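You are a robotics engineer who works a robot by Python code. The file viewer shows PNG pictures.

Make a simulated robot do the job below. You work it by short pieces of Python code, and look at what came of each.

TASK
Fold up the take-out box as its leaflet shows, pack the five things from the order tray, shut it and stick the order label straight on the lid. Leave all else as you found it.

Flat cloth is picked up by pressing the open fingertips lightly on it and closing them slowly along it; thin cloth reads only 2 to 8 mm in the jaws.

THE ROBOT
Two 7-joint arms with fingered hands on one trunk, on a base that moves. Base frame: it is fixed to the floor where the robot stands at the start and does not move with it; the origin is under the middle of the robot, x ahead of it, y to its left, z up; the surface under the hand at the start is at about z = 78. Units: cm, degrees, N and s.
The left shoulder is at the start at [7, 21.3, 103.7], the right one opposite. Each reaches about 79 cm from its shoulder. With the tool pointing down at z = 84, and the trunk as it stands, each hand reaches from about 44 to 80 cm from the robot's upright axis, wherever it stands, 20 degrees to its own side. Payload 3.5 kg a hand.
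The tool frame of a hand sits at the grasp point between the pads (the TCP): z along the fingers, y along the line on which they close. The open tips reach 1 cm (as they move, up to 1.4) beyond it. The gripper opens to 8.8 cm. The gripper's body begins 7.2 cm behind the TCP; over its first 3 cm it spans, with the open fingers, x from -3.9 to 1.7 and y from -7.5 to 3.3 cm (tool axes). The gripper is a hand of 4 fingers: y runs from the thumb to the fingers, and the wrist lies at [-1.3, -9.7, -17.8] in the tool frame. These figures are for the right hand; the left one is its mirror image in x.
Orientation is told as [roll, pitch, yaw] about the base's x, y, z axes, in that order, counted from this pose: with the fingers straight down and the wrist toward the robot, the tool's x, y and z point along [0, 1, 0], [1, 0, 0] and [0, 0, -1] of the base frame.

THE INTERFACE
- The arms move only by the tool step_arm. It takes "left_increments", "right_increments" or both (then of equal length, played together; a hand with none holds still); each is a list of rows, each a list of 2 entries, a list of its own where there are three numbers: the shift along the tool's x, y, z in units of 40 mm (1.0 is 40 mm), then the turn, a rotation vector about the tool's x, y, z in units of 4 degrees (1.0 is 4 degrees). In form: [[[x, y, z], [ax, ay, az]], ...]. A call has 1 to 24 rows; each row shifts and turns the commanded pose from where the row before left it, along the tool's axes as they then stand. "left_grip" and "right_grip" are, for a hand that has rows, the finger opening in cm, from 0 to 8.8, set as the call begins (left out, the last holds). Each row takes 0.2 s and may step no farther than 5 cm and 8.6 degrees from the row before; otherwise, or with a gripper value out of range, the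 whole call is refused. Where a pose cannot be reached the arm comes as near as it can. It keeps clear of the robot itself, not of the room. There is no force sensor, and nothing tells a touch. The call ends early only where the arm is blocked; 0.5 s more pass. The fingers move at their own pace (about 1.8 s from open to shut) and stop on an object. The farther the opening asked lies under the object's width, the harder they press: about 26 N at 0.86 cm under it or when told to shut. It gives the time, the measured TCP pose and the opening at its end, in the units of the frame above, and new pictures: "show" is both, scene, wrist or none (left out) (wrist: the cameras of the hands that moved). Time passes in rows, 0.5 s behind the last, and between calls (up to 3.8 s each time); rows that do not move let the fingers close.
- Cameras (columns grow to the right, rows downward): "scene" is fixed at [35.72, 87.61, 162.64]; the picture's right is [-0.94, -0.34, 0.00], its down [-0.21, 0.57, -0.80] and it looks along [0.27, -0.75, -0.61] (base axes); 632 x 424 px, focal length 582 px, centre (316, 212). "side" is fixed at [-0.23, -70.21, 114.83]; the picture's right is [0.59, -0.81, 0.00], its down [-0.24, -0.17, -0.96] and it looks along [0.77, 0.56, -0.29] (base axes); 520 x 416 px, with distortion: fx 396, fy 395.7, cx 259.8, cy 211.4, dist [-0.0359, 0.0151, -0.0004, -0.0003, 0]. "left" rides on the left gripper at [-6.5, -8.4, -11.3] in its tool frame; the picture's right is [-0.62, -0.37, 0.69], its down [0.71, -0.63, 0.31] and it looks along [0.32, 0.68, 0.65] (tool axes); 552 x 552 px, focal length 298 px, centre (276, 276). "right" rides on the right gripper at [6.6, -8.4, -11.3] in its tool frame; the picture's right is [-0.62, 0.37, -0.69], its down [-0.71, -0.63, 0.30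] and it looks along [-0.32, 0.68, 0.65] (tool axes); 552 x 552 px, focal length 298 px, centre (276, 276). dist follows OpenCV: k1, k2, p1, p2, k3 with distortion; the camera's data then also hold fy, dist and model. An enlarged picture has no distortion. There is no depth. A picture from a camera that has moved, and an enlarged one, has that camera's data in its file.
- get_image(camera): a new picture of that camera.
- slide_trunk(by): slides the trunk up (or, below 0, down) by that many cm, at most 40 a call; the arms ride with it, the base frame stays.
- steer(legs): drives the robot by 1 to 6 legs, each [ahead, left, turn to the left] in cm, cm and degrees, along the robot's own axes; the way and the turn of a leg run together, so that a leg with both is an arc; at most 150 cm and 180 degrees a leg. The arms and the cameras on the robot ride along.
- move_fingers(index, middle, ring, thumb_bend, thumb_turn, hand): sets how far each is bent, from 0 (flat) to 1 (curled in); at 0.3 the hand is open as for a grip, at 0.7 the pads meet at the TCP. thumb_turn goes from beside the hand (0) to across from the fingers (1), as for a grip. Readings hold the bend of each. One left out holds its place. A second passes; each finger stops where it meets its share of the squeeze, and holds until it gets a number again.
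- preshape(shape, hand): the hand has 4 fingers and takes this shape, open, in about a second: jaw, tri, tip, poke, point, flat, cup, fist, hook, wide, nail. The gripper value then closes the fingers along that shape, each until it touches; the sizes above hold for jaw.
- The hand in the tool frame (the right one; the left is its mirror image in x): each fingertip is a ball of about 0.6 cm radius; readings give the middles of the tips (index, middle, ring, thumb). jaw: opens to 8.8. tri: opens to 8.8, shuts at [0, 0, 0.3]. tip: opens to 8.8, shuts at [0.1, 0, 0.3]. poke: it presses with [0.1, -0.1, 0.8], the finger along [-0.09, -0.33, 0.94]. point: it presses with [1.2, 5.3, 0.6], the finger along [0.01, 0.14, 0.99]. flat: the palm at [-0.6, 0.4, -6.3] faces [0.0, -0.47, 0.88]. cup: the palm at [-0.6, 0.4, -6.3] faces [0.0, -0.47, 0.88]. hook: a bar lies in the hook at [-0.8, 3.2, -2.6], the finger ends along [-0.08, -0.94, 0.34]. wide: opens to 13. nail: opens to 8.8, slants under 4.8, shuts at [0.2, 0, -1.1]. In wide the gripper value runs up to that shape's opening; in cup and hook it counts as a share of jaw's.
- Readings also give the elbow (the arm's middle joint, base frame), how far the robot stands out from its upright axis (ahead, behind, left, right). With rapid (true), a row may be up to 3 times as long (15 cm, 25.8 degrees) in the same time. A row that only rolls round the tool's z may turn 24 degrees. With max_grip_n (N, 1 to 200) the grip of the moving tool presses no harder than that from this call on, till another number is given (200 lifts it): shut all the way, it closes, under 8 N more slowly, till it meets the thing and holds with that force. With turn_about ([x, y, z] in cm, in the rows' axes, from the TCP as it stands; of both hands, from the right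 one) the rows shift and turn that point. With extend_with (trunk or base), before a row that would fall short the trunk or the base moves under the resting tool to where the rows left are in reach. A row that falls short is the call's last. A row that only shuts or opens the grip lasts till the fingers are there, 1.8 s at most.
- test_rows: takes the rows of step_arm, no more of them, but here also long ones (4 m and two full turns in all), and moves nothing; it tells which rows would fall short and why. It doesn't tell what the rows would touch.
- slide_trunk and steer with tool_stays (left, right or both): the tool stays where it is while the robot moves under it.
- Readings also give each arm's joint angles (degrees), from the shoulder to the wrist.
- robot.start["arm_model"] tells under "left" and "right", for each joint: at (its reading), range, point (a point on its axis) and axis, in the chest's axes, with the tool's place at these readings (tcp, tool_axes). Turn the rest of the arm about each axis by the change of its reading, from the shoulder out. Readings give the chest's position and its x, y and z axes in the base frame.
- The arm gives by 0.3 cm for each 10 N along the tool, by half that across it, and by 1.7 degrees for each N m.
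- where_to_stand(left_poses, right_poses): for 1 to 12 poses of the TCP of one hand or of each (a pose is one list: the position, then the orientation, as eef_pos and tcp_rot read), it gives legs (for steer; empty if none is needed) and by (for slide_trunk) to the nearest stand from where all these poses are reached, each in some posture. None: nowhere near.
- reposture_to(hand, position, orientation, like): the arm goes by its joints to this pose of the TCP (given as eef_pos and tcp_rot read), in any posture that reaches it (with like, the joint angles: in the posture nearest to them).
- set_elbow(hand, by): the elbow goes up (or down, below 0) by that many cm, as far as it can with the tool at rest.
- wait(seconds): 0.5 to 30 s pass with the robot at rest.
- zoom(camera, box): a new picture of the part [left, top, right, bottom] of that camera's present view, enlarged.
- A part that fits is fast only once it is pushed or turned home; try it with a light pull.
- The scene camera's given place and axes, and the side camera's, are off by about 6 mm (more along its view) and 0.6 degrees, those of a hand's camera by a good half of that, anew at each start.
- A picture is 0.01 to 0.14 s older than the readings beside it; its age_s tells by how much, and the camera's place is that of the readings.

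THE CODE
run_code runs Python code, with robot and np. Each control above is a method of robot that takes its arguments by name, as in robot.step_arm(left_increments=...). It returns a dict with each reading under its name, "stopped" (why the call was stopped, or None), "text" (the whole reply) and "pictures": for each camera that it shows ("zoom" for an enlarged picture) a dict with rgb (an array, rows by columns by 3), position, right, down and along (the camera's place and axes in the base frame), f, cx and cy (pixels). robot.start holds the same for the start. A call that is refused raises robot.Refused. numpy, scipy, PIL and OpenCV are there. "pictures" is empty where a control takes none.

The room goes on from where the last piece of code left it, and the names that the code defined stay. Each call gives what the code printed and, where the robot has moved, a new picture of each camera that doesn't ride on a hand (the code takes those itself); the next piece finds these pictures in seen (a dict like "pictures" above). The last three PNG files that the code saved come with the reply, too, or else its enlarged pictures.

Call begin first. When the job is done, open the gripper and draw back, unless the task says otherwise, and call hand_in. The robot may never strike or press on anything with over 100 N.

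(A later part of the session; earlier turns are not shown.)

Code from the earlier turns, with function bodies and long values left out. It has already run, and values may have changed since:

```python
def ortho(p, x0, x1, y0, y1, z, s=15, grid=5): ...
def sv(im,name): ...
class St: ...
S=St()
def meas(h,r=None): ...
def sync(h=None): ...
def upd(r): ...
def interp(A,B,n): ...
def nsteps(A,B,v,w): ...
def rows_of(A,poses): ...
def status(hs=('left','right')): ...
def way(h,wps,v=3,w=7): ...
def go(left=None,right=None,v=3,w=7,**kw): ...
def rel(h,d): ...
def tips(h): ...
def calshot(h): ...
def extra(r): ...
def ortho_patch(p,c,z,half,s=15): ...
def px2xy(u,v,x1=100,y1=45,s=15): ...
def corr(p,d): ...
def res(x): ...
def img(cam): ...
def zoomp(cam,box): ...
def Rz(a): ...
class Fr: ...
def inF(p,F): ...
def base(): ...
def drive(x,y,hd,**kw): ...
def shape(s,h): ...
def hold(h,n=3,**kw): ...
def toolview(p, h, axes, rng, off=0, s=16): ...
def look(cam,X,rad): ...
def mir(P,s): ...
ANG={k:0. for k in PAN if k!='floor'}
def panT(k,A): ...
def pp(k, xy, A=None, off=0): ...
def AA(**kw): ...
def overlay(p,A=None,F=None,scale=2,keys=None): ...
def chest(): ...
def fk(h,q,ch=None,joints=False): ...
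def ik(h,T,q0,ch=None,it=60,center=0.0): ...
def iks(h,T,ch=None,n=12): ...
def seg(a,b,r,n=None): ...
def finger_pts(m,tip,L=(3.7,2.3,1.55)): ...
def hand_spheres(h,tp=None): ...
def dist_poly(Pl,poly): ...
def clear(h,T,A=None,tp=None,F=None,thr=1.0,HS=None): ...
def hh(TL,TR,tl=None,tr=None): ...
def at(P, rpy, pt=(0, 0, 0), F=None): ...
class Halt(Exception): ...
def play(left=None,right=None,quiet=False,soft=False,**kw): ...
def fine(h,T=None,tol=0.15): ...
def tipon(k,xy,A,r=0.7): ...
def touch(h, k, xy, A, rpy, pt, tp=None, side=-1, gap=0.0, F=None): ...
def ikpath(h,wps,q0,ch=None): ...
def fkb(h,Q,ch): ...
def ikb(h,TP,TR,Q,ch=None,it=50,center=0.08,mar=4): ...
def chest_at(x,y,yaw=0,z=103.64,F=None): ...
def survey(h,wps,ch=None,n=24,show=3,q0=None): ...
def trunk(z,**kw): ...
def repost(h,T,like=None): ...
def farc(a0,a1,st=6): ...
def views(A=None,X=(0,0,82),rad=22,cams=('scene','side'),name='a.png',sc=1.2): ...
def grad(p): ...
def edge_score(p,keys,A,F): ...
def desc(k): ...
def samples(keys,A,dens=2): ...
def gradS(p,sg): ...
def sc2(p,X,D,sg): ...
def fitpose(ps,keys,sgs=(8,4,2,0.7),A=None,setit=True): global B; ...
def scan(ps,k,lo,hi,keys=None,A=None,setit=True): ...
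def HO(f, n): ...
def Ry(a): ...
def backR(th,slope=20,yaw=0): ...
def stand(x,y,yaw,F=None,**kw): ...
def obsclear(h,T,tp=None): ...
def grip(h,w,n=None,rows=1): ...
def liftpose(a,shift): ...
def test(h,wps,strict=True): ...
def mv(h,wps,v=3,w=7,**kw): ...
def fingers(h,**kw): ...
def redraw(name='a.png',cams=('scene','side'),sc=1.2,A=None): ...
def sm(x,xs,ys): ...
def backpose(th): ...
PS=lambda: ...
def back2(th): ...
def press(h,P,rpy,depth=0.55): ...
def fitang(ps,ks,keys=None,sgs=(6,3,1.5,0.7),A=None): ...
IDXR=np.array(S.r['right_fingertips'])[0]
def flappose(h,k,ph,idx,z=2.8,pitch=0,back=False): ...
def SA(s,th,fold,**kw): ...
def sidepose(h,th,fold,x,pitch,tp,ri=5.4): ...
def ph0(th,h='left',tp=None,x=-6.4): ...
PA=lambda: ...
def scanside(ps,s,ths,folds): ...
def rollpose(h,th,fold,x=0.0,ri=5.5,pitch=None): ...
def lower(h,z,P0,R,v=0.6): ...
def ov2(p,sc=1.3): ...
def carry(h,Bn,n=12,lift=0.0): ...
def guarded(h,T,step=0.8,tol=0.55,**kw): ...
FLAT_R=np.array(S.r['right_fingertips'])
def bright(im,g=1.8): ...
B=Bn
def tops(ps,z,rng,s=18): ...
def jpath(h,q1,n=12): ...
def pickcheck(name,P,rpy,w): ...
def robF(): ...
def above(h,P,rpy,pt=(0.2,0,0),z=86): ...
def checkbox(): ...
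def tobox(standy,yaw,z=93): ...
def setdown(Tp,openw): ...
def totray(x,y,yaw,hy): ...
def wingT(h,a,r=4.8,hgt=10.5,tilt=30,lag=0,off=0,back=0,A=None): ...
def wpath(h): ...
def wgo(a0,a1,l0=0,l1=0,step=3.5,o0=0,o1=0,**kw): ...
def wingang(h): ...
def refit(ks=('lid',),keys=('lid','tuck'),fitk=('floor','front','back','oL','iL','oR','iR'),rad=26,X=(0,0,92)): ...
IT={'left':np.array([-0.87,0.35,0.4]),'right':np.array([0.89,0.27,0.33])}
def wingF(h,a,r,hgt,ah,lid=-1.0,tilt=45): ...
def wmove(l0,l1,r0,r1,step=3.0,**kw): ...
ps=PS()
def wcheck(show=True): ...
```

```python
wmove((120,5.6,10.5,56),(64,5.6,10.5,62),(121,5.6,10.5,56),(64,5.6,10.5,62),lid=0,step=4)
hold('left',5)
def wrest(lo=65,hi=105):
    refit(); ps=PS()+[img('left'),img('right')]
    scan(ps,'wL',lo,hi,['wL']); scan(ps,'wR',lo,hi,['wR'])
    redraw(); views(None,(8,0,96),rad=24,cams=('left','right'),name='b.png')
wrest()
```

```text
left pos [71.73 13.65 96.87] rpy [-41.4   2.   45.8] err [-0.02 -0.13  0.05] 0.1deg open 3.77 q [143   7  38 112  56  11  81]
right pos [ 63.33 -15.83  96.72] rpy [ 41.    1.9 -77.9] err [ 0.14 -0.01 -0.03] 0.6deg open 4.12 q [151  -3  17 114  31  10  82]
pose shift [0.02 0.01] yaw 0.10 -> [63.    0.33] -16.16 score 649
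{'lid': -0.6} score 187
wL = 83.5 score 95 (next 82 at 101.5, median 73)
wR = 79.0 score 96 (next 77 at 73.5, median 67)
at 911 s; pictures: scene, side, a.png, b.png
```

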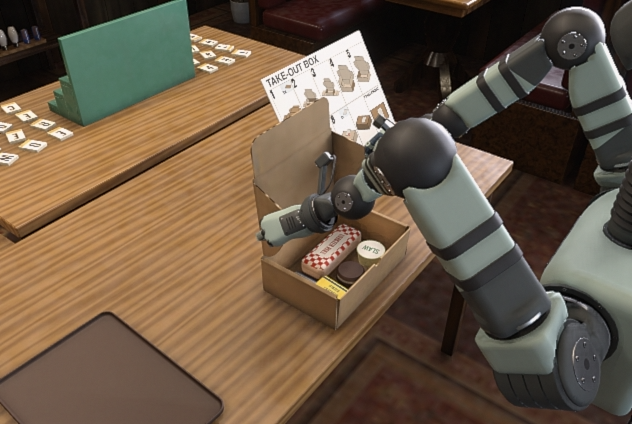

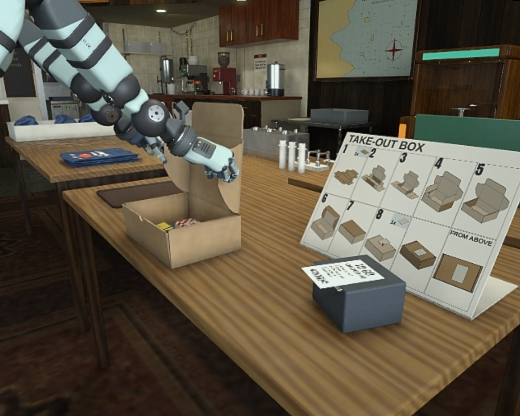

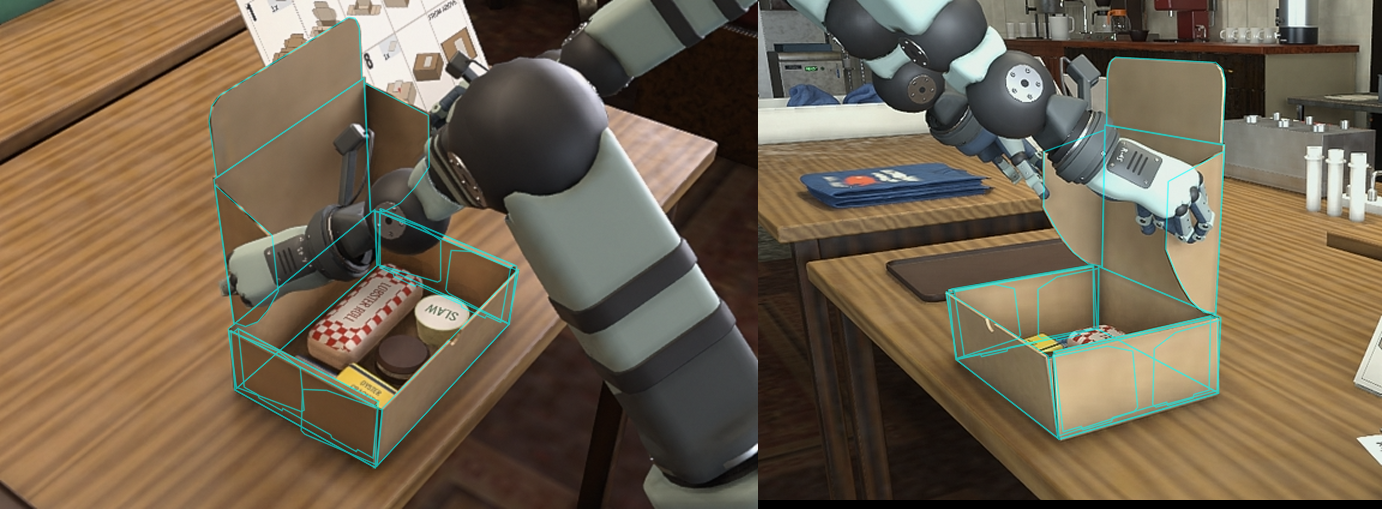

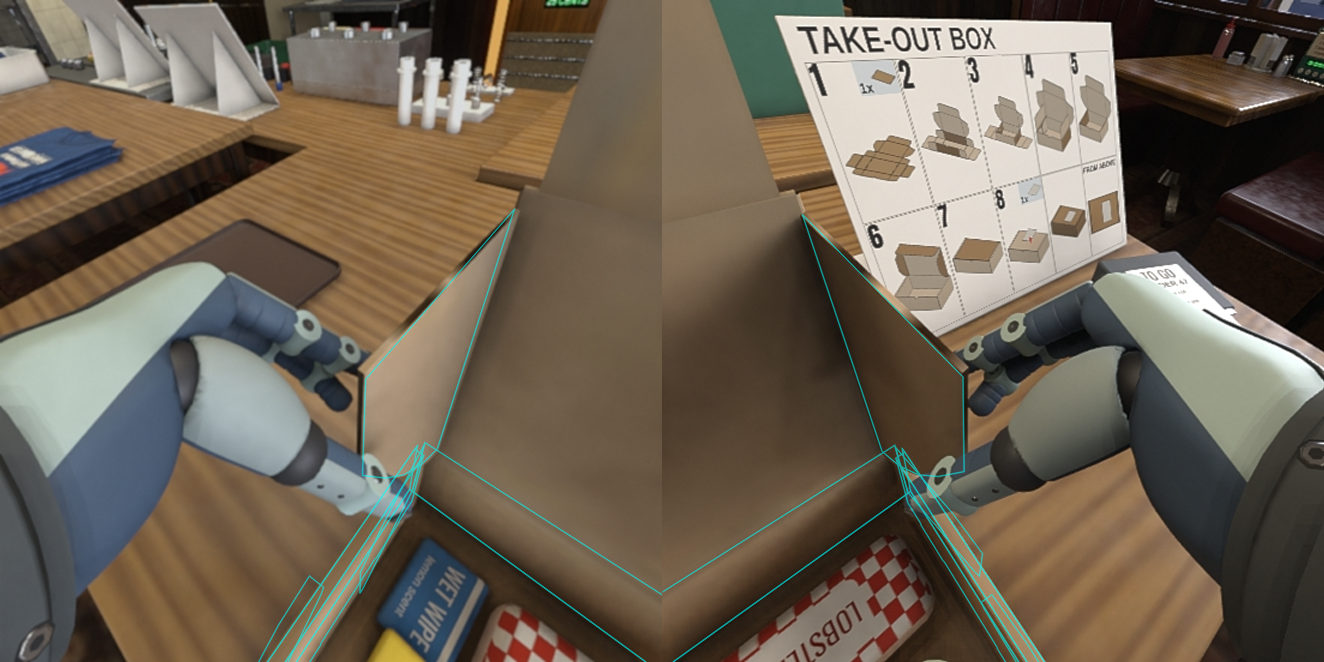

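```python
wmove((64,5.6,10.5,62),(75,5.4,10.5,62),(64,5.6,10.5,62),(72,5.9,10.5,62),lid=0)
wmove((75,5.4,10.5,62),(123,5.4,10.5,55),(72,5.9,10.5,62),(130,5.9,10.5,55),lid=0)
wcheck(False); views(None,(8,0,96),rad=24,cams=('left','right'),name='c.png')
wmove((123,5.4,10.5,55),(64,5.6,10.5,62),(130,5.9,10.5,55),(64,5.6,10.5,62),lid=0,step=4)
hold('left',5)
wrest()
```

```text
left pos [71.19 12.69 97.1 ] rpy [-41.3   2.   45.8] err [ 0.02 -0.23  0.26] 0.2deg open 3.89 q [143   6  39 112  57  10  82]
right pos [ 62.69 -15.21  96.79] rpy [ 41.    1.9 -77.9] err [-0.07 -0.16 -0.01] 0.6deg open 4.12 q [152  -4  18 116  32  10  83]
left pos [70.17  8.46 97.09] rpy [-41.6   2.2  39.4] err [ 0.04 -0.27  0.26] 0.5deg open 3.4 q [142   3  41 109  54  11  79]
right pos [64.68 -9.91 96.83] rpy [ 41.3   2.1 -71.3] err [-0.1  -0.14  0.06] 0.5deg open 4.46 q [151  -7  23 113  30   9  82]
pose shift [-0.01 -0.02] yaw -0.10 -> [62.98  0.31] -16.26 score 646
{'lid': -3.4} score 190
[[122.6, 6.0, 10.6], [113.2, 6.6, 9.4]] [[126.2, 5.2, 10.4], [117.0, 7.0, 9.2]]
left pos [71.75 13.48 96.92] rpy [-41.3   2.   45.6] err [-0.   -0.29  0.1 ] 0.3deg open 3.43 q [143   7  38 112  56  11  81]
right pos [ 63.17 -16.01  96.53] rpy [ 41.    1.5 -77.9] err [-0.02 -0.19 -0.22] 0.7deg open 4.4 q [151  -3  17 114  31  10  82]
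pose shift [0.01 0.01] yaw 0.09 -> [63.    0.32] -16.17 score 651
{'lid': -1.1} score 189
wL = 90.0 score 97 (next 85 at 101, median 75)
wR = 86.5 score 96 (next 85 at 92, median 74)
at 922 s; pictures: scene, side, c.png, a.png, b.png
```

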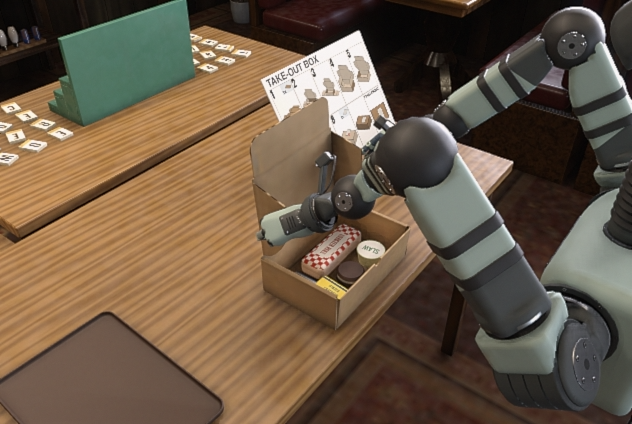

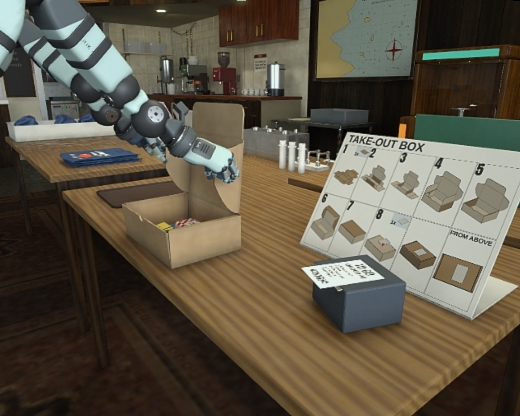

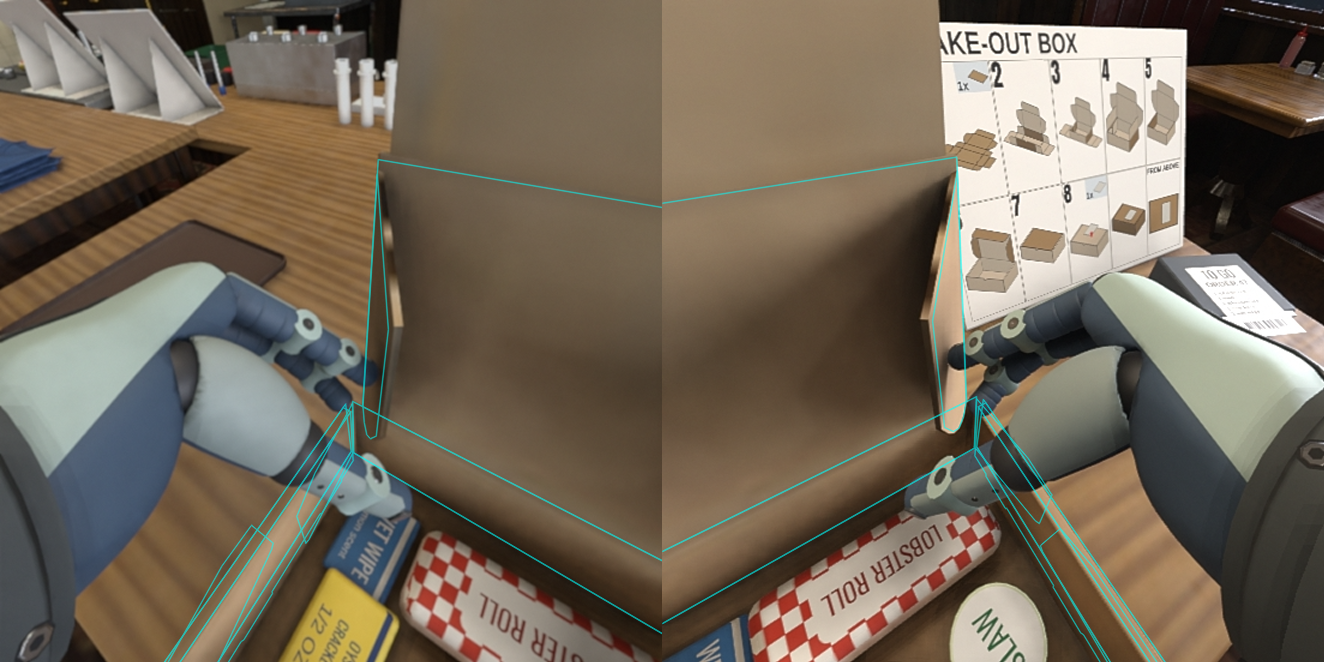

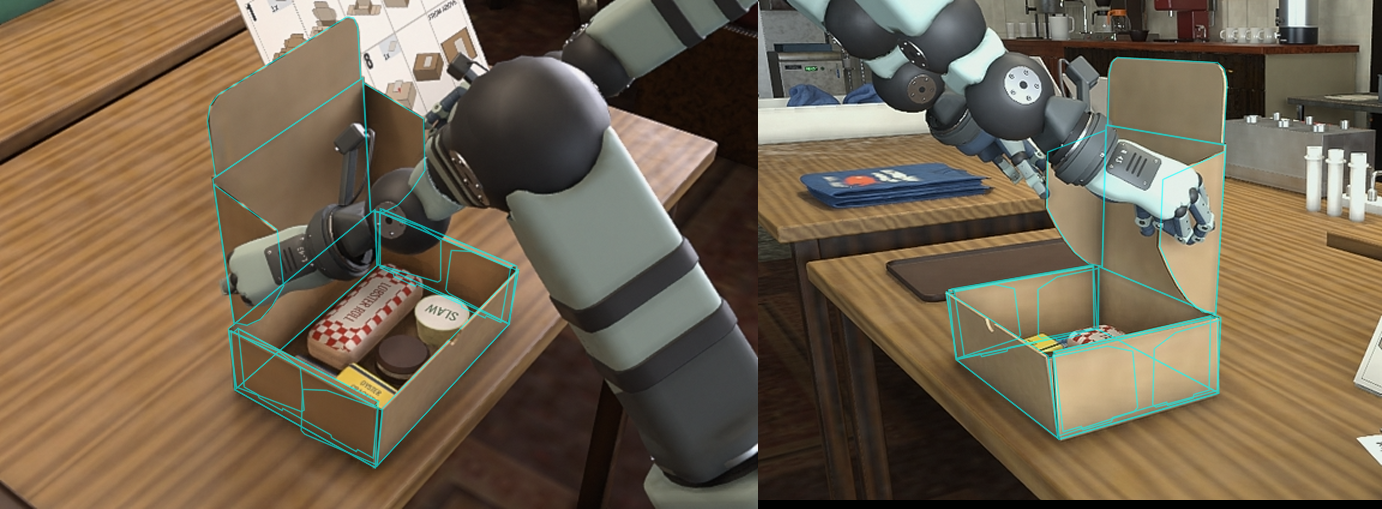

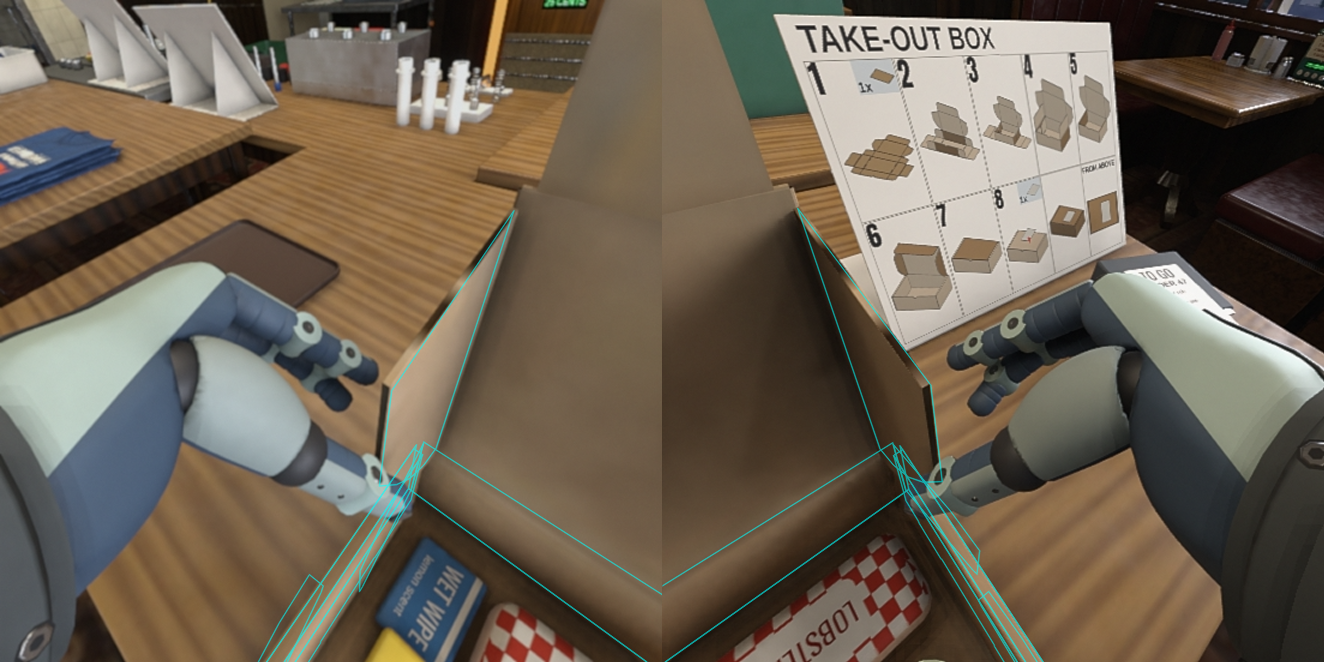

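```python
ANG['wL']=89; ANG['wR']=88.5
def backz(h,d):
    T=S.cmd[h]; return (T[0]-d*T[1][:,2],T[1])
go(left=backz('left',6),right=backz('right',6),v=2)
pl=img('left'); pr=img('right')
o1=ortho(inF(pl,B),-11,11,-15,15,78.9,24,True); o2=ortho(inF(pr,B),-11,11,-15,15,81.5,24,True)
print(np.array(o1).shape)
sv(np.hstack([np.array(o1),np.array(o2)]),'o.png')
sv(np.hstack([pl['rgb'],pr['rgb']]),'b.png')
```

```text
left pos [ 68.91  16.46 101.38] rpy [-41.4   2.   45.7] err [-0.09 -0.19  0.07] 0.2deg open 3.44 q [153  13  40 120  59   8  80]
right pos [ 59.33 -17.08 101.1 ] rpy [ 41.    1.5 -77.9] err [ 0.   -0.31 -0.15] 0.7deg open 4.4 q [162   1  17 121  30   6  78]
(528, 720, 3)
at 923 s; pictures: scene, side, o.png, b.png
```

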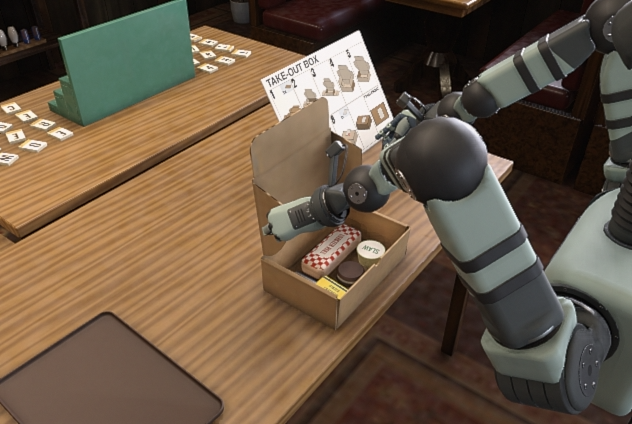

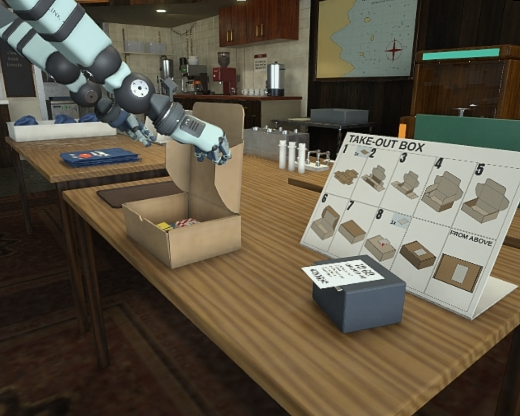

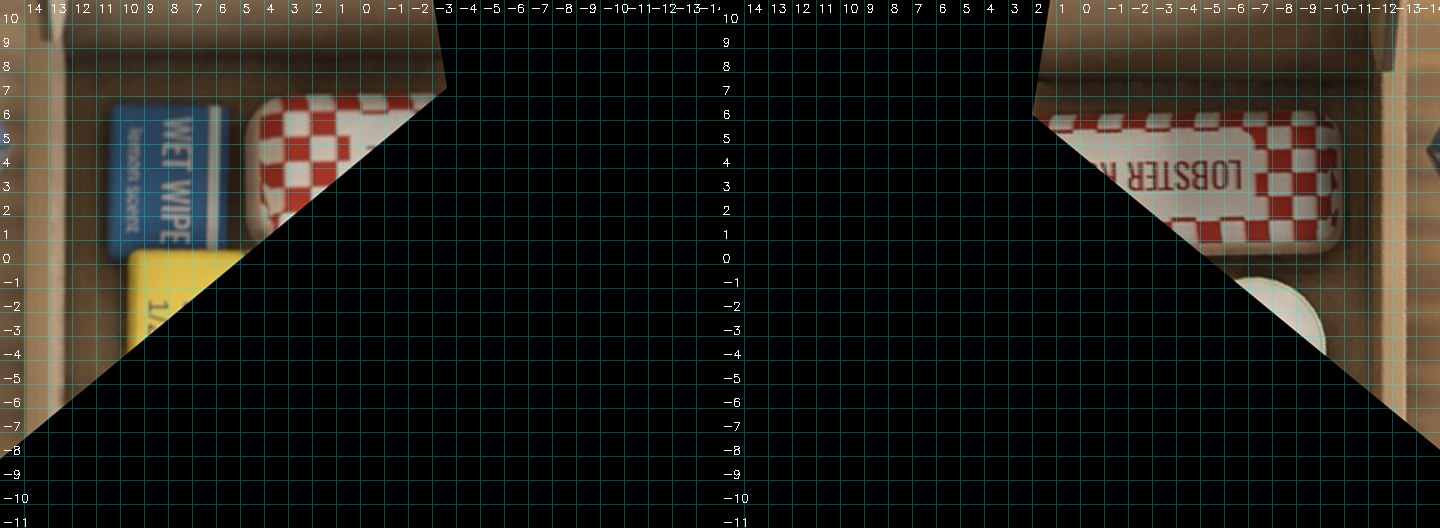

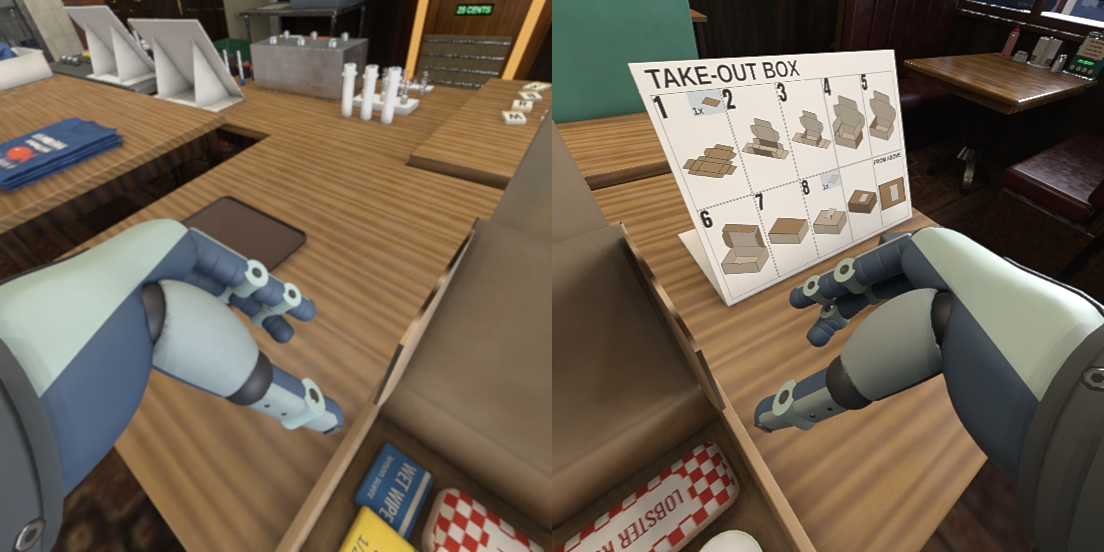

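```python
def LA(th,t): return AA(lid=180-ANG['back']-th,tuck=t)
def tuckT(th,t,p,r=5.2,y=4.0,off=0,pt=(0,0,0),roll=0):
    P=pp('tuck',(34.55+r,y),LA(th,t),-off)
    return at(P,(roll,p,0),pt)
for roll in (0,-25):
  wps=[tuckT(95,0,5,r=10,roll=roll),tuckT(95,0,5,roll=roll),tuckT(95,35,-28,roll=roll),tuckT(95,75,-58,roll=roll),tuckT(90,90,-55,roll=roll),tuckT(60,92,-50,roll=roll),tuckT(24,96,-45,roll=roll),tuckT(18,93,-45,roll=roll)]
  for st,zc in (((-58,-6,0),106.6),((-58,-6,0),114),((-56,0,0),112),((-58,6,0),112),((-54,6,0),118)):
    print('roll',roll,st,zc); survey('left',wps,chest_at(*st,zc),show=2)
print(FLAT_R,IDXR)
```

```text
roll 0 (-58, -6, 0) 106.6
err 3.4 marg 5 [122  -9  -2  14  -5 -74  15] [125 -18  27 129  79  60  72] elbow [-25.  11. 120.] [-27.   5. 120.] [1.6 0.  0.  0.  0.  0.  2.9 3.4]
err 5.1 marg 4 [113   0 141  15  75  52 -92] [108  24  39 132   2  97 -42] elbow [-25.  14. 120.] [-24.  26. 113.] [5.1 3.4 1.  0.  0.  0.  0.  0. ]
roll 0 (-58, -6, 0) 114
err 0.0 marg 11 [122 -11   6  26  13 -63  -1] [ 84  25  59 121  55 104  -7] elbow [-25.  10. 127.] [-23.  26. 110.] 
err 3.5 marg 4 [103   2 143  25  77  55 -88] [105  -5   9 122 -40 102 -45] elbow [-23.  15. 123.] [-22.  13. 119.] [3.5 2.1 0.  0.  0.  0.  0.  0. ]
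roll 0 (-56, 0, 0) 112
err 3.8 marg 4 [106  -4 143  23  80  56 -81] [ 89  16  52 123  15 106 -39] elbow [-21.  18. 122.] [-20.  28. 110.] [3.8 2.3 0.3 0.  0.  0.  0.  0. ]
err 5.4 marg 4 [124 -17   4  25   9 -66   9] [115 -19  33 120  78  59  63] elbow [-24.  13. 125.] [-23.  10. 121.] [0.  0.  0.  0.  0.  2.6 5.  5.4]
roll 0 (-58, 6, 0) 112
err 4.9 marg 4 [125 -15  25  31  32 -55  -9] [110 -19  41 108  76  59  49] elbow [-26.  19. 126.] [-24.  16. 119.] [4.9 4.7 0.  0.  0.  2.6 4.6 4.9]
err 5.0 marg 4 [124 -19   0  27  -7 -62  26] [111 -19  40 108  75  59  48] elbow [-26.  18. 125.] [-25.  16. 120.] [3.1 2.4 0.  0.  0.  2.7 4.7 5. ]
roll 0 (-54, 6, 0) 118
err 2.1 marg 4 [103 -12 142  19  74  58 -80] [ 79   2  50 109  11 109 -39] elbow [-20.  20. 126.] [-18.  26. 110.] [2.1 0.4 0.  0.  0.  0.  0.  0. ]
err 2.2 marg 5 [114 -14  81  23  75  -4 -52] [ 78   3  52 109  16 110 -37] elbow [-21.  18. 129.] [-18.  27. 110.] [2.2 1.2 0.  0.  0.  0.  0.  0. ]
roll -25 (-58, -6, 0) 106.6
err 0.1 marg 12 [120   0  20  14   0 -71  14] [  80   48   47  129  -71   43 -118] elbow [-24.  14. 119.] [-30.  36. 101.] 
err 3.8 marg 4 [ 109   -7 -143   12  -38   75  156] [  81   47   44  129  -73   44 -118] elbow [-24.  13. 118.] [-30.  35. 101.] [3.8 1.  0.  0.  0.  0.  0.  0. ]
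roll -25 (-58, -6, 0) 114
err 0.0 marg 13 [121   5  44  33  37 -48 -21] [  63   46   55  117  -70   34 -118] elbow [-24.  16. 127.] [-32.  35. 102.] 
err 1.8 marg 4 [106   6 142  13  75  31 -84] [  36   51   91  119  -51   28 -125] elbow [-23.  17. 124.] [-38.  36.  97.] [1.8 0.6 0.  0.  0.  0.  0.  0. ]
roll -25 (-56, 0, 0) 112
err 0.0 marg 9 [125   1  45  39  38 -45 -14] [  48   38   73  122  -71   38 -138] elbow [-24.  20. 128.] [-31.  38.  95.] 
err 0.0 marg 5 [126  -7 -10  35 -44 -45  58] [111 -13  14 125  12  99  21] elbow [-24.  18. 127.] [-21.  14. 120.] 
roll -25 (-58, 6, 0) 112
err 0.0 marg 10 [114 -13  17  12   0 -64  24] [109 -11  24 117   6  92   5] elbow [-24.  20. 121.] [-23.  21. 119.] 
err 3.6 marg 4 [102  -2 143  26  71  38 -70] [  53   25   71  112  -74   45 -136] elbow [-22.  25. 120.] [-29.  38.  94.] [3.6 2.3 0.  0.  0.  0.  0.  0. ]
roll -25 (-54, 6, 0) 118
err 0.0 marg 12 [110   1  91  36  68  -7 -40] [  33   25   81  108  -70   30 -143] elbow [-19.  25. 128.] [-32.  37.  94.] 
err 0.0 marg 8 [133 -13   4  58 -20 -34  41] [ 94 -10  27 113  24 101  14] elbow [-24.  21. 135.] [-18.  21. 117.] 
[[ 1.    8.09 -2.04]
 [-0.9   8.88 -1.6 ]
 [-2.82  8.25 -2.06]
 [ 3.38  4.69 -3.86]] [ 0.96  7.96 -1.93]
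at 923 s; pictures: none, as the robot has not moved
```

```python
for roll in (0,-20):
  wps=[tuckT(95,0,3,r=11,roll=roll),tuckT(95,0,3,roll=roll),tuckT(95,35,-28,roll=roll),tuckT(95,65,-48,roll=roll),tuckT(95,88,-58,roll=roll)]
  for st,zc in (((-52,-8,0),114),((-52,-8,0),120),((-54,-12,0),117),((-52,0,0),120)):
    print('roll',roll,st,zc); survey('left',wps,chest_at(*st,zc),show=1)
FM={'left':np.array([0.9,8.88,-1.6]),'right':np.array([-0.9,8.88,-1.6])}
def tuckF(h,th,t,p,r=5.0,y=4.0,yaw=0,gap=0,roll=0):
    return at(pp('tuck',(34.55+r,y),LA(th,t),-0.68-gap),(roll,p,yaw),FM[h])
def lidF(h,th,p,d=14.0,y=-5.0,yaw=0,gap=0,roll=0):
    return at(pp('lid',(17.2+d,y),LA(th,90),-0.68-gap),(roll,p,yaw),FM[h])
wl=[tuckF('left',95,55,22),tuckF('left',70,70,15),tuckF('left',45,85,5),tuckF('left',24,96,-5),tuckF('left',18,93,-5)]
wr=[lidF('right',45,40,gap=3),lidF('right',24,25),lidF('right',0,15)]
for st,zc in (((-60,0,0),108),((-62,0,0),112),((-60,6,0),108),((-64,4,0),106)):
    print(st,zc); survey('left',wl,chest_at(*st,zc),show=1); survey('right',wr,chest_at(*st,zc),show=1)
```

```text
roll 0 (-52, -8, 0) 114
err 0.0 marg 19 [131   5  53  51  65 -28 -40] [111  28  59 121  64  90   1] elbow [-21.  14. 132.] [-19.  25. 122.] 
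roll 0 (-52, -8, 0) 120
err 0.0 marg 21 [126  11  59  62  63 -16 -36] [112  19  40 118  40  94  -4] elbow [-20.  17. 136.] [-17.  21. 129.] 
roll 0 (-54, -12, 0) 117
err 0.0 marg 25 [138   3  20  63  26 -39 -15] [126  11  20 119  21  85  -1] elbow [-25.  10. 137.] [-22.  14. 132.] 
roll 0 (-52, 0, 0) 120
err 0.8 marg 4 [ 79 -11 143  55 -66 109 149] [ 20   3 132 110 -53  28 167] elbow [-16.  14. 117.] [-33.  21.  93.] [0.8 0.3 0.  0.  0. ]
roll -20 (-52, -8, 0) 114
err 0.0 marg 21 [131  20  58  64  52 -28 -27] [  99   46   45  120  -61   47 -106] elbow [-22.  21. 131.] [-23.  33. 115.] 
roll -20 (-52, -8, 0) 120
err 0.0 marg 19 [117  27  76  68  61 -11 -35] [  80   46   56  114  -65   39 -115] elbow [-20.  24. 132.] [-23.  33. 115.] 
roll -20 (-54, -12, 0) 117
err 0.0 marg 27 [126  23  57  60  49 -28 -33] [  94   52   47  113  -56   37 -100] elbow [-23.  19. 132.] [-27.  31. 116.] 
roll -20 (-52, 0, 0) 120
err 0.0 marg 11 [140  -8   5  74 -15 -27  29] [123 -12  13 114   6  89  11] elbow [-24.  17. 141.] [-19.  15. 133.] 
(-60, 0, 0) 108
err 0.0 marg 9 [131 -14  -2  35 -42 -78  53] [134  -9  47 129  53  23  39] elbow [-29.  14. 125.] [-31.  15. 127.] 
err 0.0 marg 10 [132 -13  14  50   7 -83  12] [144  -8  29 111  21 -12  18] elbow [-30. -14. 125.] [-34. -16. 130.] 
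(-62, 0, 0) 112
err 0.0 marg 7 [126 -15  -4  35 -35 -73  47] [126 -11  42 122  50  28  35] elbow [-30.  14. 127.] [-30.  14. 127.] 
err 0.0 marg 9 [124 -14  11  44   6 -82  12] [136 -10  26 105  20  -9  17] elbow [-30. -14. 126.] [-33. -15. 131.] 
(-60, 6, 0) 108
err 2.8 marg 8 [139 -15  21  50  12 -70  13] [130 -15  55 119  60  17  39] elbow [-32.  19. 128.] [-30.  18. 125.] [2.8 0.  0.  0.  0. ]
err 0.0 marg 16 [135  -7  11  57  11 -80   2] [144   0  24 116  20  -9  10] elbow [-30. -11. 127.] [-34. -14. 131.] 
(-64, 4, 0) 106
err 2.0 marg 4 [121 -19   5  14  -4 -87  24] [135 -11  48 116  49  14  31] elbow [-31.  16. 118.] [-35.  18. 125.] [2. 0. 0. 0. 0.]
err 0.0 marg 12 [ 116  -11    6   18   -1 -101   13] [145 -10  15 105   8 -18  15] elbow [-30. -11. 116.] [-38. -11. 128.]
at 923 s; pictures: none, as the robot has not moved
```

```python
trunk(117)
TL=at([-3,16,116],(0,0,0)); TR=at([-8,-24,108],(0,0,10))
print(test('left',[TL],False),test('right',[TR],False))
go(left=TL,right=TR,v=3,w=6)
stand(-54,-14,0)
grip('left',5.0,15)
status(); print(S.r['left_fingertips'])
wps=[tuckT(95,0,3,r=11,y=2),tuckT(95,0,3,y=2),tuckT(95,35,-28,y=2),tuckT(95,65,-48,y=2),tuckT(95,88,-58,y=2)]
print(test('left',wps,False))
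refit(ks=('lid','tuck')); redraw()
```

```text
chest [12.71, 17.48, 117.08] None []
True True
left pos [ 64.68  16.64 116.1 ] rpy [  0.2   0.2 -15.9] err [0.11 0.12 0.1 ] 0.4deg open 3.44 q [163  19  36 110  43 -20  -6]
right pos [ 48.41 -20.65 107.94] rpy [ 0.2 -0.2 -6.2] err [-0.22 -0.15 -0.06] 0.3deg open 4.4 q [170  40  15 126  32  -7 -32]
base [  7.2   2.3 -16. ] None []
left opening 4.87 [[-0.7, 3.07, 0.23], [0.64, 3.16, 0.38], [2.05, -0.65, -4.63], [0.01, -3.1, 0.13]]
left pos [ 59.45   2.15 116.22] rpy [  0.   -0.1 -14.6] err [0.03 0.17 0.09] 0.1deg open 4.87 q [163  19  36 110  43 -19  -6]
right pos [ 44.37 -35.29 107.87] rpy [ 0.2 -0.2 -4.9] err [ 0.04  0.09 -0.16] 0.1deg open 4.4 q [170  40  15 126  32  -7 -32]
[[-0.7, 3.07, 0.23], [0.64, 3.16, 0.38], [2.05, -0.65, -4.63], [0.01, -3.1, 0.13]]
True
pose shift [-0.02  0.03] yaw -0.13 -> [62.98  0.36] -16.30 score 687
{'lid': -0.8, 'tuck': 1.9} score 180
at 932 s; pictures: scene, side, a.png
```

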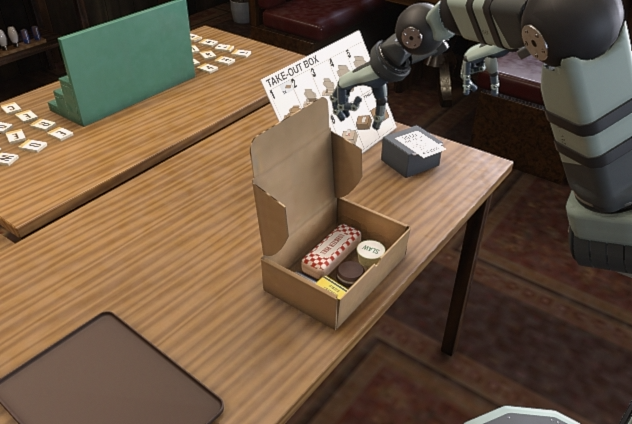

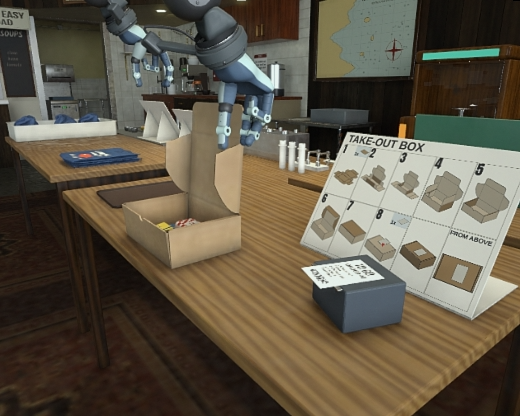

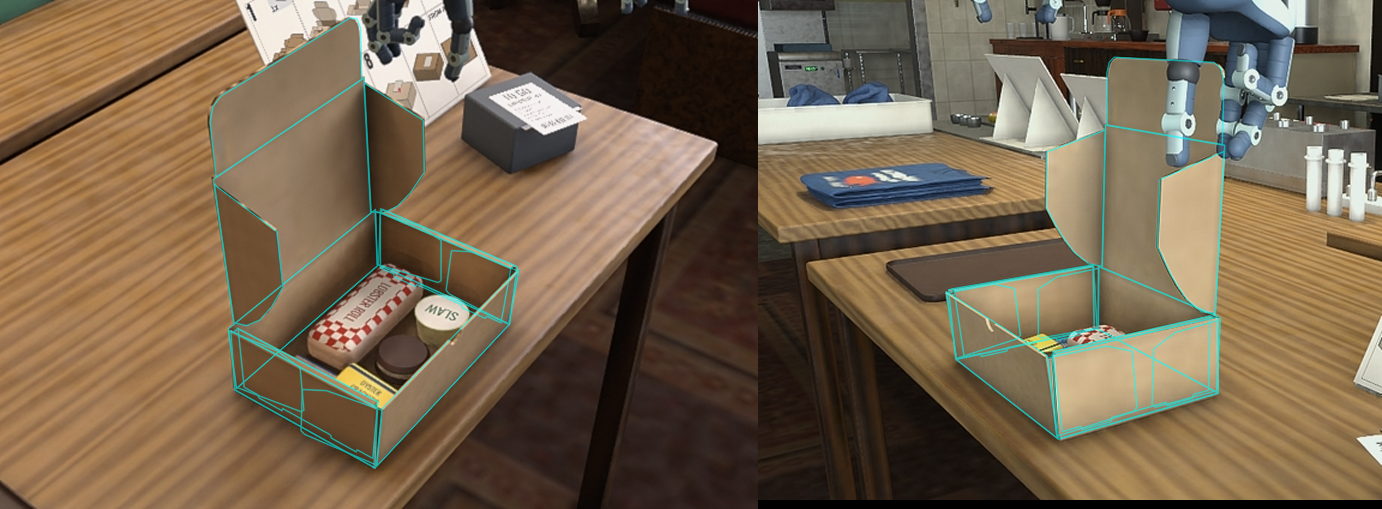

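```python
PT=(0,0,0.3)
tk=lambda th,t,p,r=5.4,off=0: tuckT(th,t,p,r=r,y=2,pt=PT,off=off)
mv('left',[tk(94.8,1.5,3,r=11.5)],v=2.5)
fine('left')
mv('left',[tk(94.8,1.5,3)],v=1.2); fine('left')
views(None,(10,0,104),rad=16,cams=('left','scene','side'),name='a.png',sc=0.9)
grip('left',0,15); hold('left',4); status(); print(S.r['left_fingertips'])
views(None,(10,0,104),rad=16,cams=('left','scene','side'),name='b.png',sc=0.9)
```

```text
left pos [ 74.89  -0.96 115.68] rpy [ -0.1   2.8 -16. ] err [0.07 0.06 0.33] 0.4deg open 4.88 q [138   6  27  62  35 -37 -22]
left pos [ 74.39  -0.8  109.14] rpy [ -0.1   2.9 -16.5] err [-0.09  0.12 -0.12] 0.2deg open 4.88 q [135   9  28  72  33 -26 -19]
left opening 0.0 [[-0.69, 0.2, 0.3], [0.72, 0.18, 0.31], [2.08, -0.61, -4.73], [0.04, -0.97, 0.16]]
left pos [ 74.42  -0.94 109.17] rpy [  0.    2.9 -16.6] err [-0.06 -0.02 -0.09] 0.3deg open 0.0 q [135   8  28  71  33 -27 -19]
right pos [ 44.49 -35.31 107.93] rpy [ 0.3 -0.2 -4.9] err [ 0.16  0.07 -0.1 ] 0.0deg open 4.4 q [170  40  15 126  32  -7 -32]
[[-0.72, 0.06, 0.31], [0.87, 0.08, 0.25], [2.08, -0.61, -5.23], [0.04, -0.97, 0.16]]
at 941 s; pictures: scene, side, a.png, b.png
```

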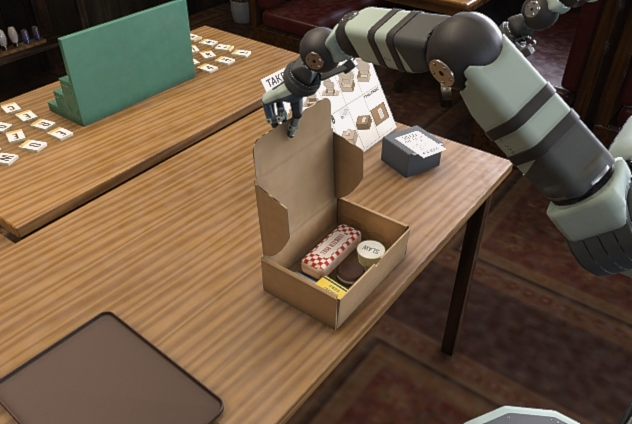

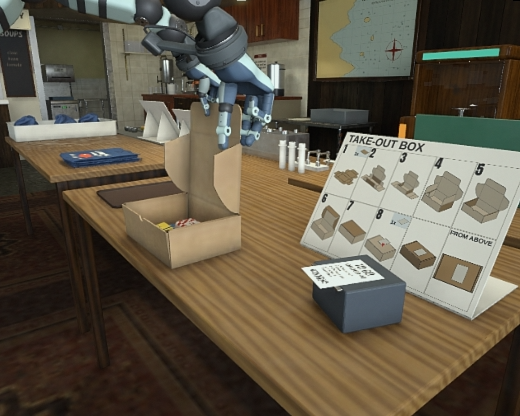

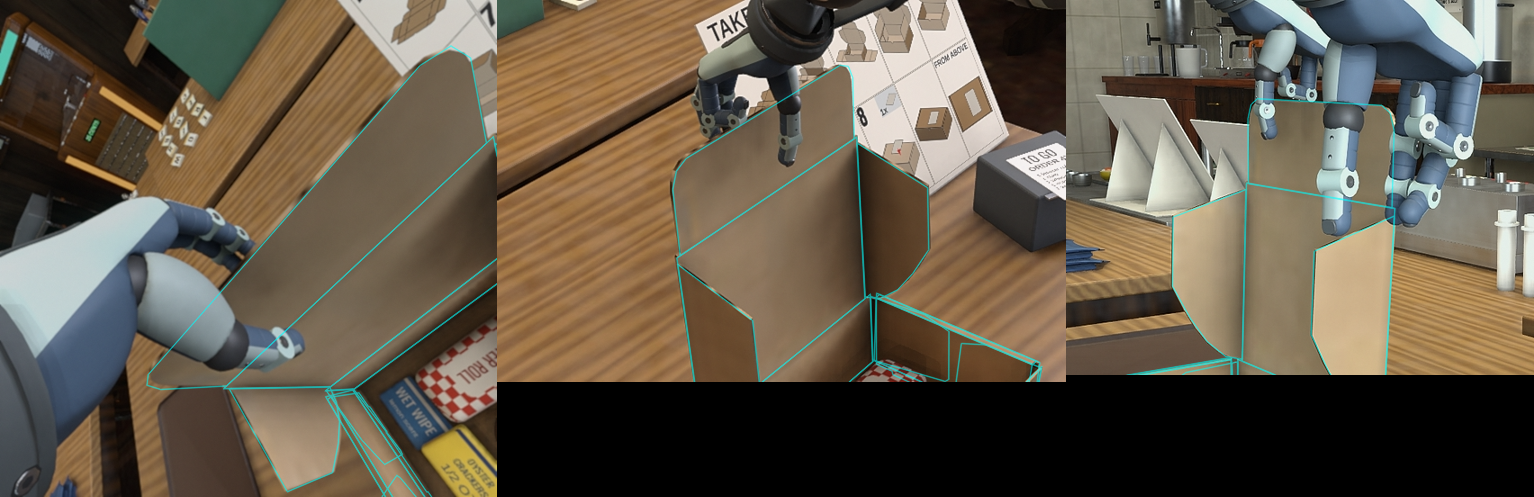

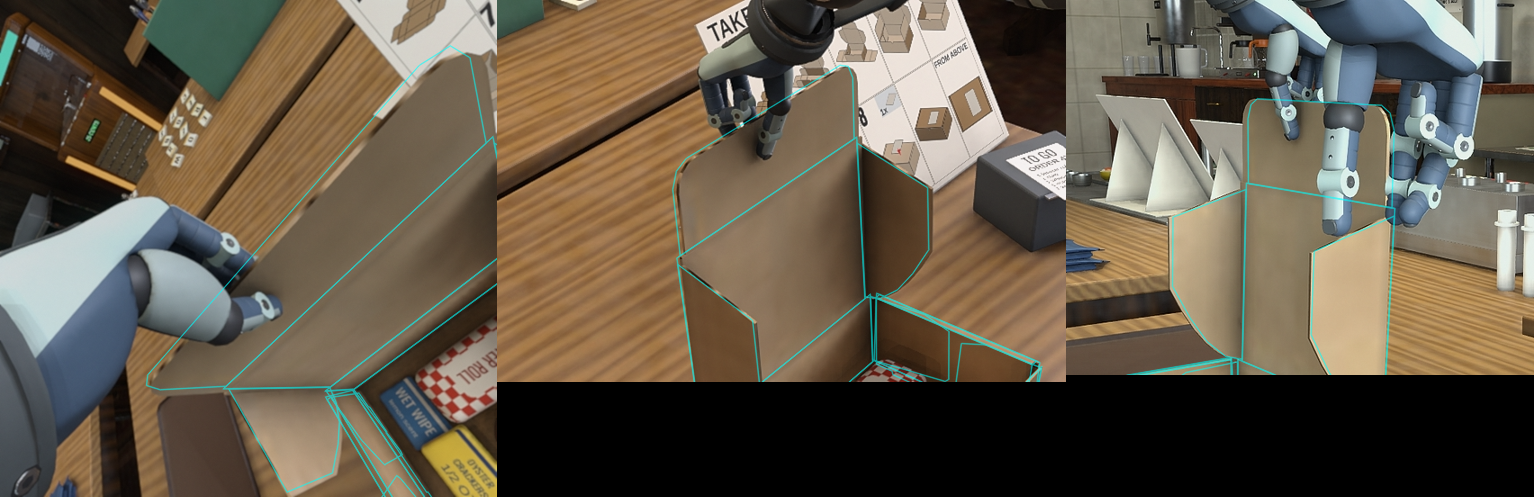

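```python
PT=(0,-0.42,0.3)
def tpath(keys,step=3.0,f=None):
    out=[]
    for a,b in zip(keys[:-1],keys[1:]):
        a=np.array(a,float); b=np.array(b,float); n=max(1,int(np.ceil(np.abs(b-a).max()/step)))
        out+=[(f or tk)(*(a+(b-a)*i/n)) for i in range(1,n+1)]
    return out
print(tk(93.7,1.5,3)[0]-S.cmd['left'][0])
play(left=tpath([(93.7,1.5,3),(94,22,-19),(94,50,-42)]))
def lidcheck(th,t,cams=('left','scene','side'),X=(2,0,96),rad=22,sc=1.0):
    ANG['lid']=180-ANG['back']-th; ANG['tuck']=t
    views(False,X,rad); ps=PS()
    fitpose(ps,['floor','front','oL','oR'],(3,1.5))
    fitang(ps,['lid'],keys=['lid','wL','wR'],sgs=(5,2.5,1.2)); fitang(ps,['tuck'],keys=['tuck'],sgs=(5,2.5,1.2))
    print('theta',round(180-ANG['back']-ANG['lid'],1),'t',ANG['tuck'])
    views(None,X,rad=rad,cams=cams,name='a.png',sc=sc)
lidcheck(94,50)
```

```text
[-0.02  0.    0.01]
left pos [ 70.14   0.26 108.64] rpy [  0.  -42.4 -16.2] err [-0.18 -0.04  0.8 ] 0.4deg open 0.0 q [140  18  27 118  26  54  -8]
pose shift [0.04 0.13] yaw 0.29 -> [63.06  0.47] -16.01 score 394
{'lid': 7.3} score 268
{'tuck': 40.8} score 57
theta 86.7 t 40.8
at 945 s; pictures: scene, side, a.png
```

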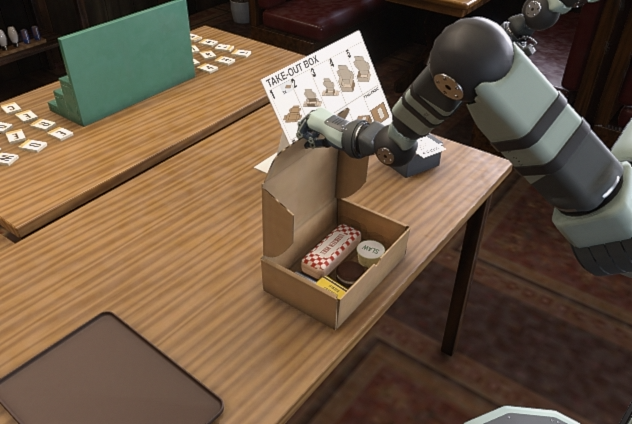

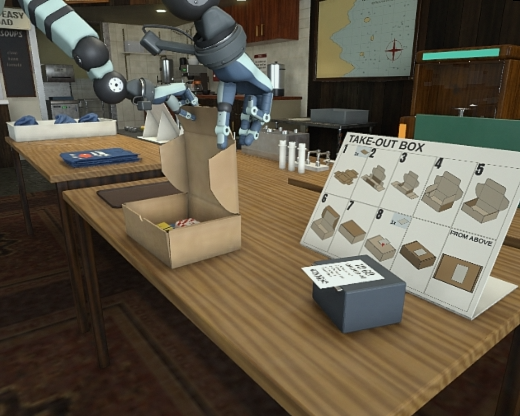

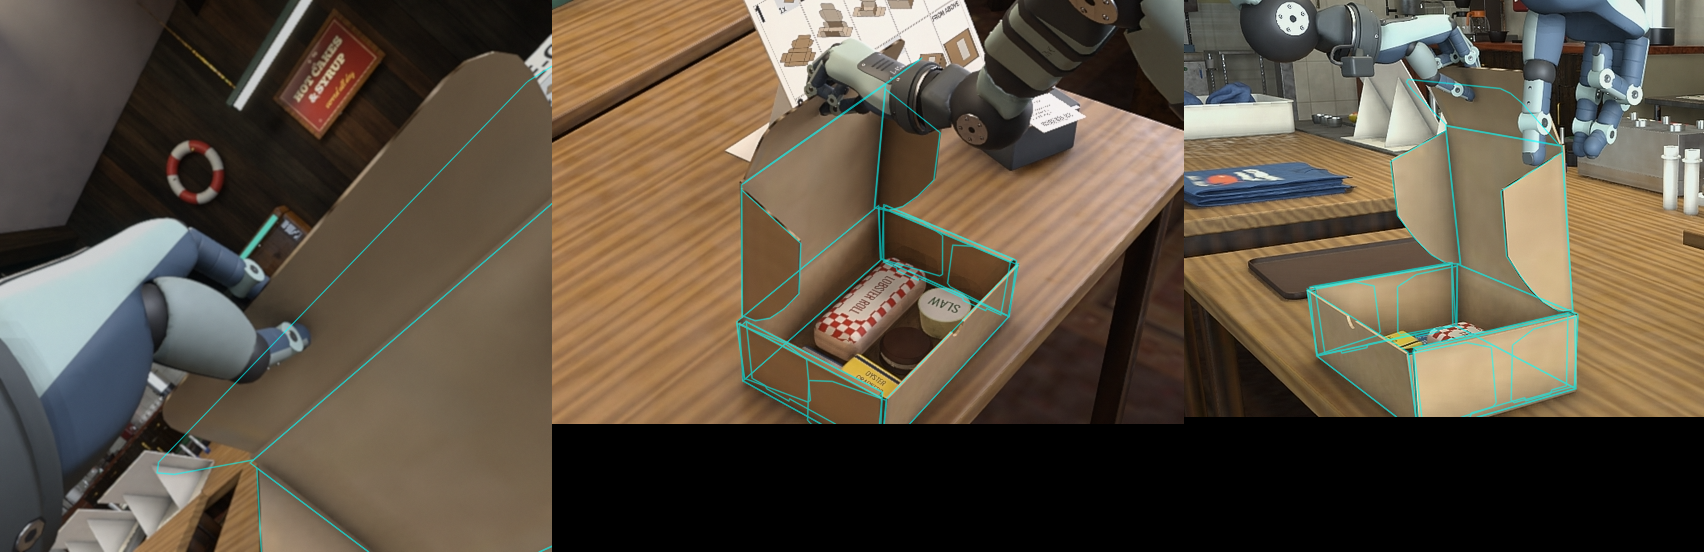

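```python
hold('left',4); status(); print(S.r['left_fingertips'],S.r['left_bend'], S.r['chest position'] if 'chest position' in S.r else [k for k in S.r])
def pinchpt():
    t=tips('left'); return B.l((t[0]+t[1]+2*t[3])/4)
print(pinchpt())
views(False,(2,0,96),22); ps=PS()+[img('left')]
scan(ps,'tuck',5,60,['tuck'])
views(None,(2,0,96),rad=22,cams=('left','scene','side'),name='a.png',sc=1.0)
```

```text
left pos [ 70.22   0.26 108.45] rpy [  0.2 -42.5 -16.4] err [-0.1  -0.04  0.61] 0.5deg open 0.0 q [140  18  27 118  26  54  -8]
right pos [ 44.14 -35.28 107.89] rpy [ 0.2 -0.2 -4.9] err [-0.19  0.1  -0.14] 0.1deg open 4.4 q [170  40  15 126  32  -7 -32]
[[-0.25, 0.44, 0.22], [0.68, 0.34, 0.36], [2.15, -0.31, -5.49], [0.12, -0.56, 0.08]] [0.7, 0.71, 1.0, 0.68, 1.0] [7.35, 2.01, 116.88]
[  7.     1.94 108.26]
tuck = 17.5 score 106 (next 64 at 40, median 51)
at 946 s; pictures: scene, side, a.png
```

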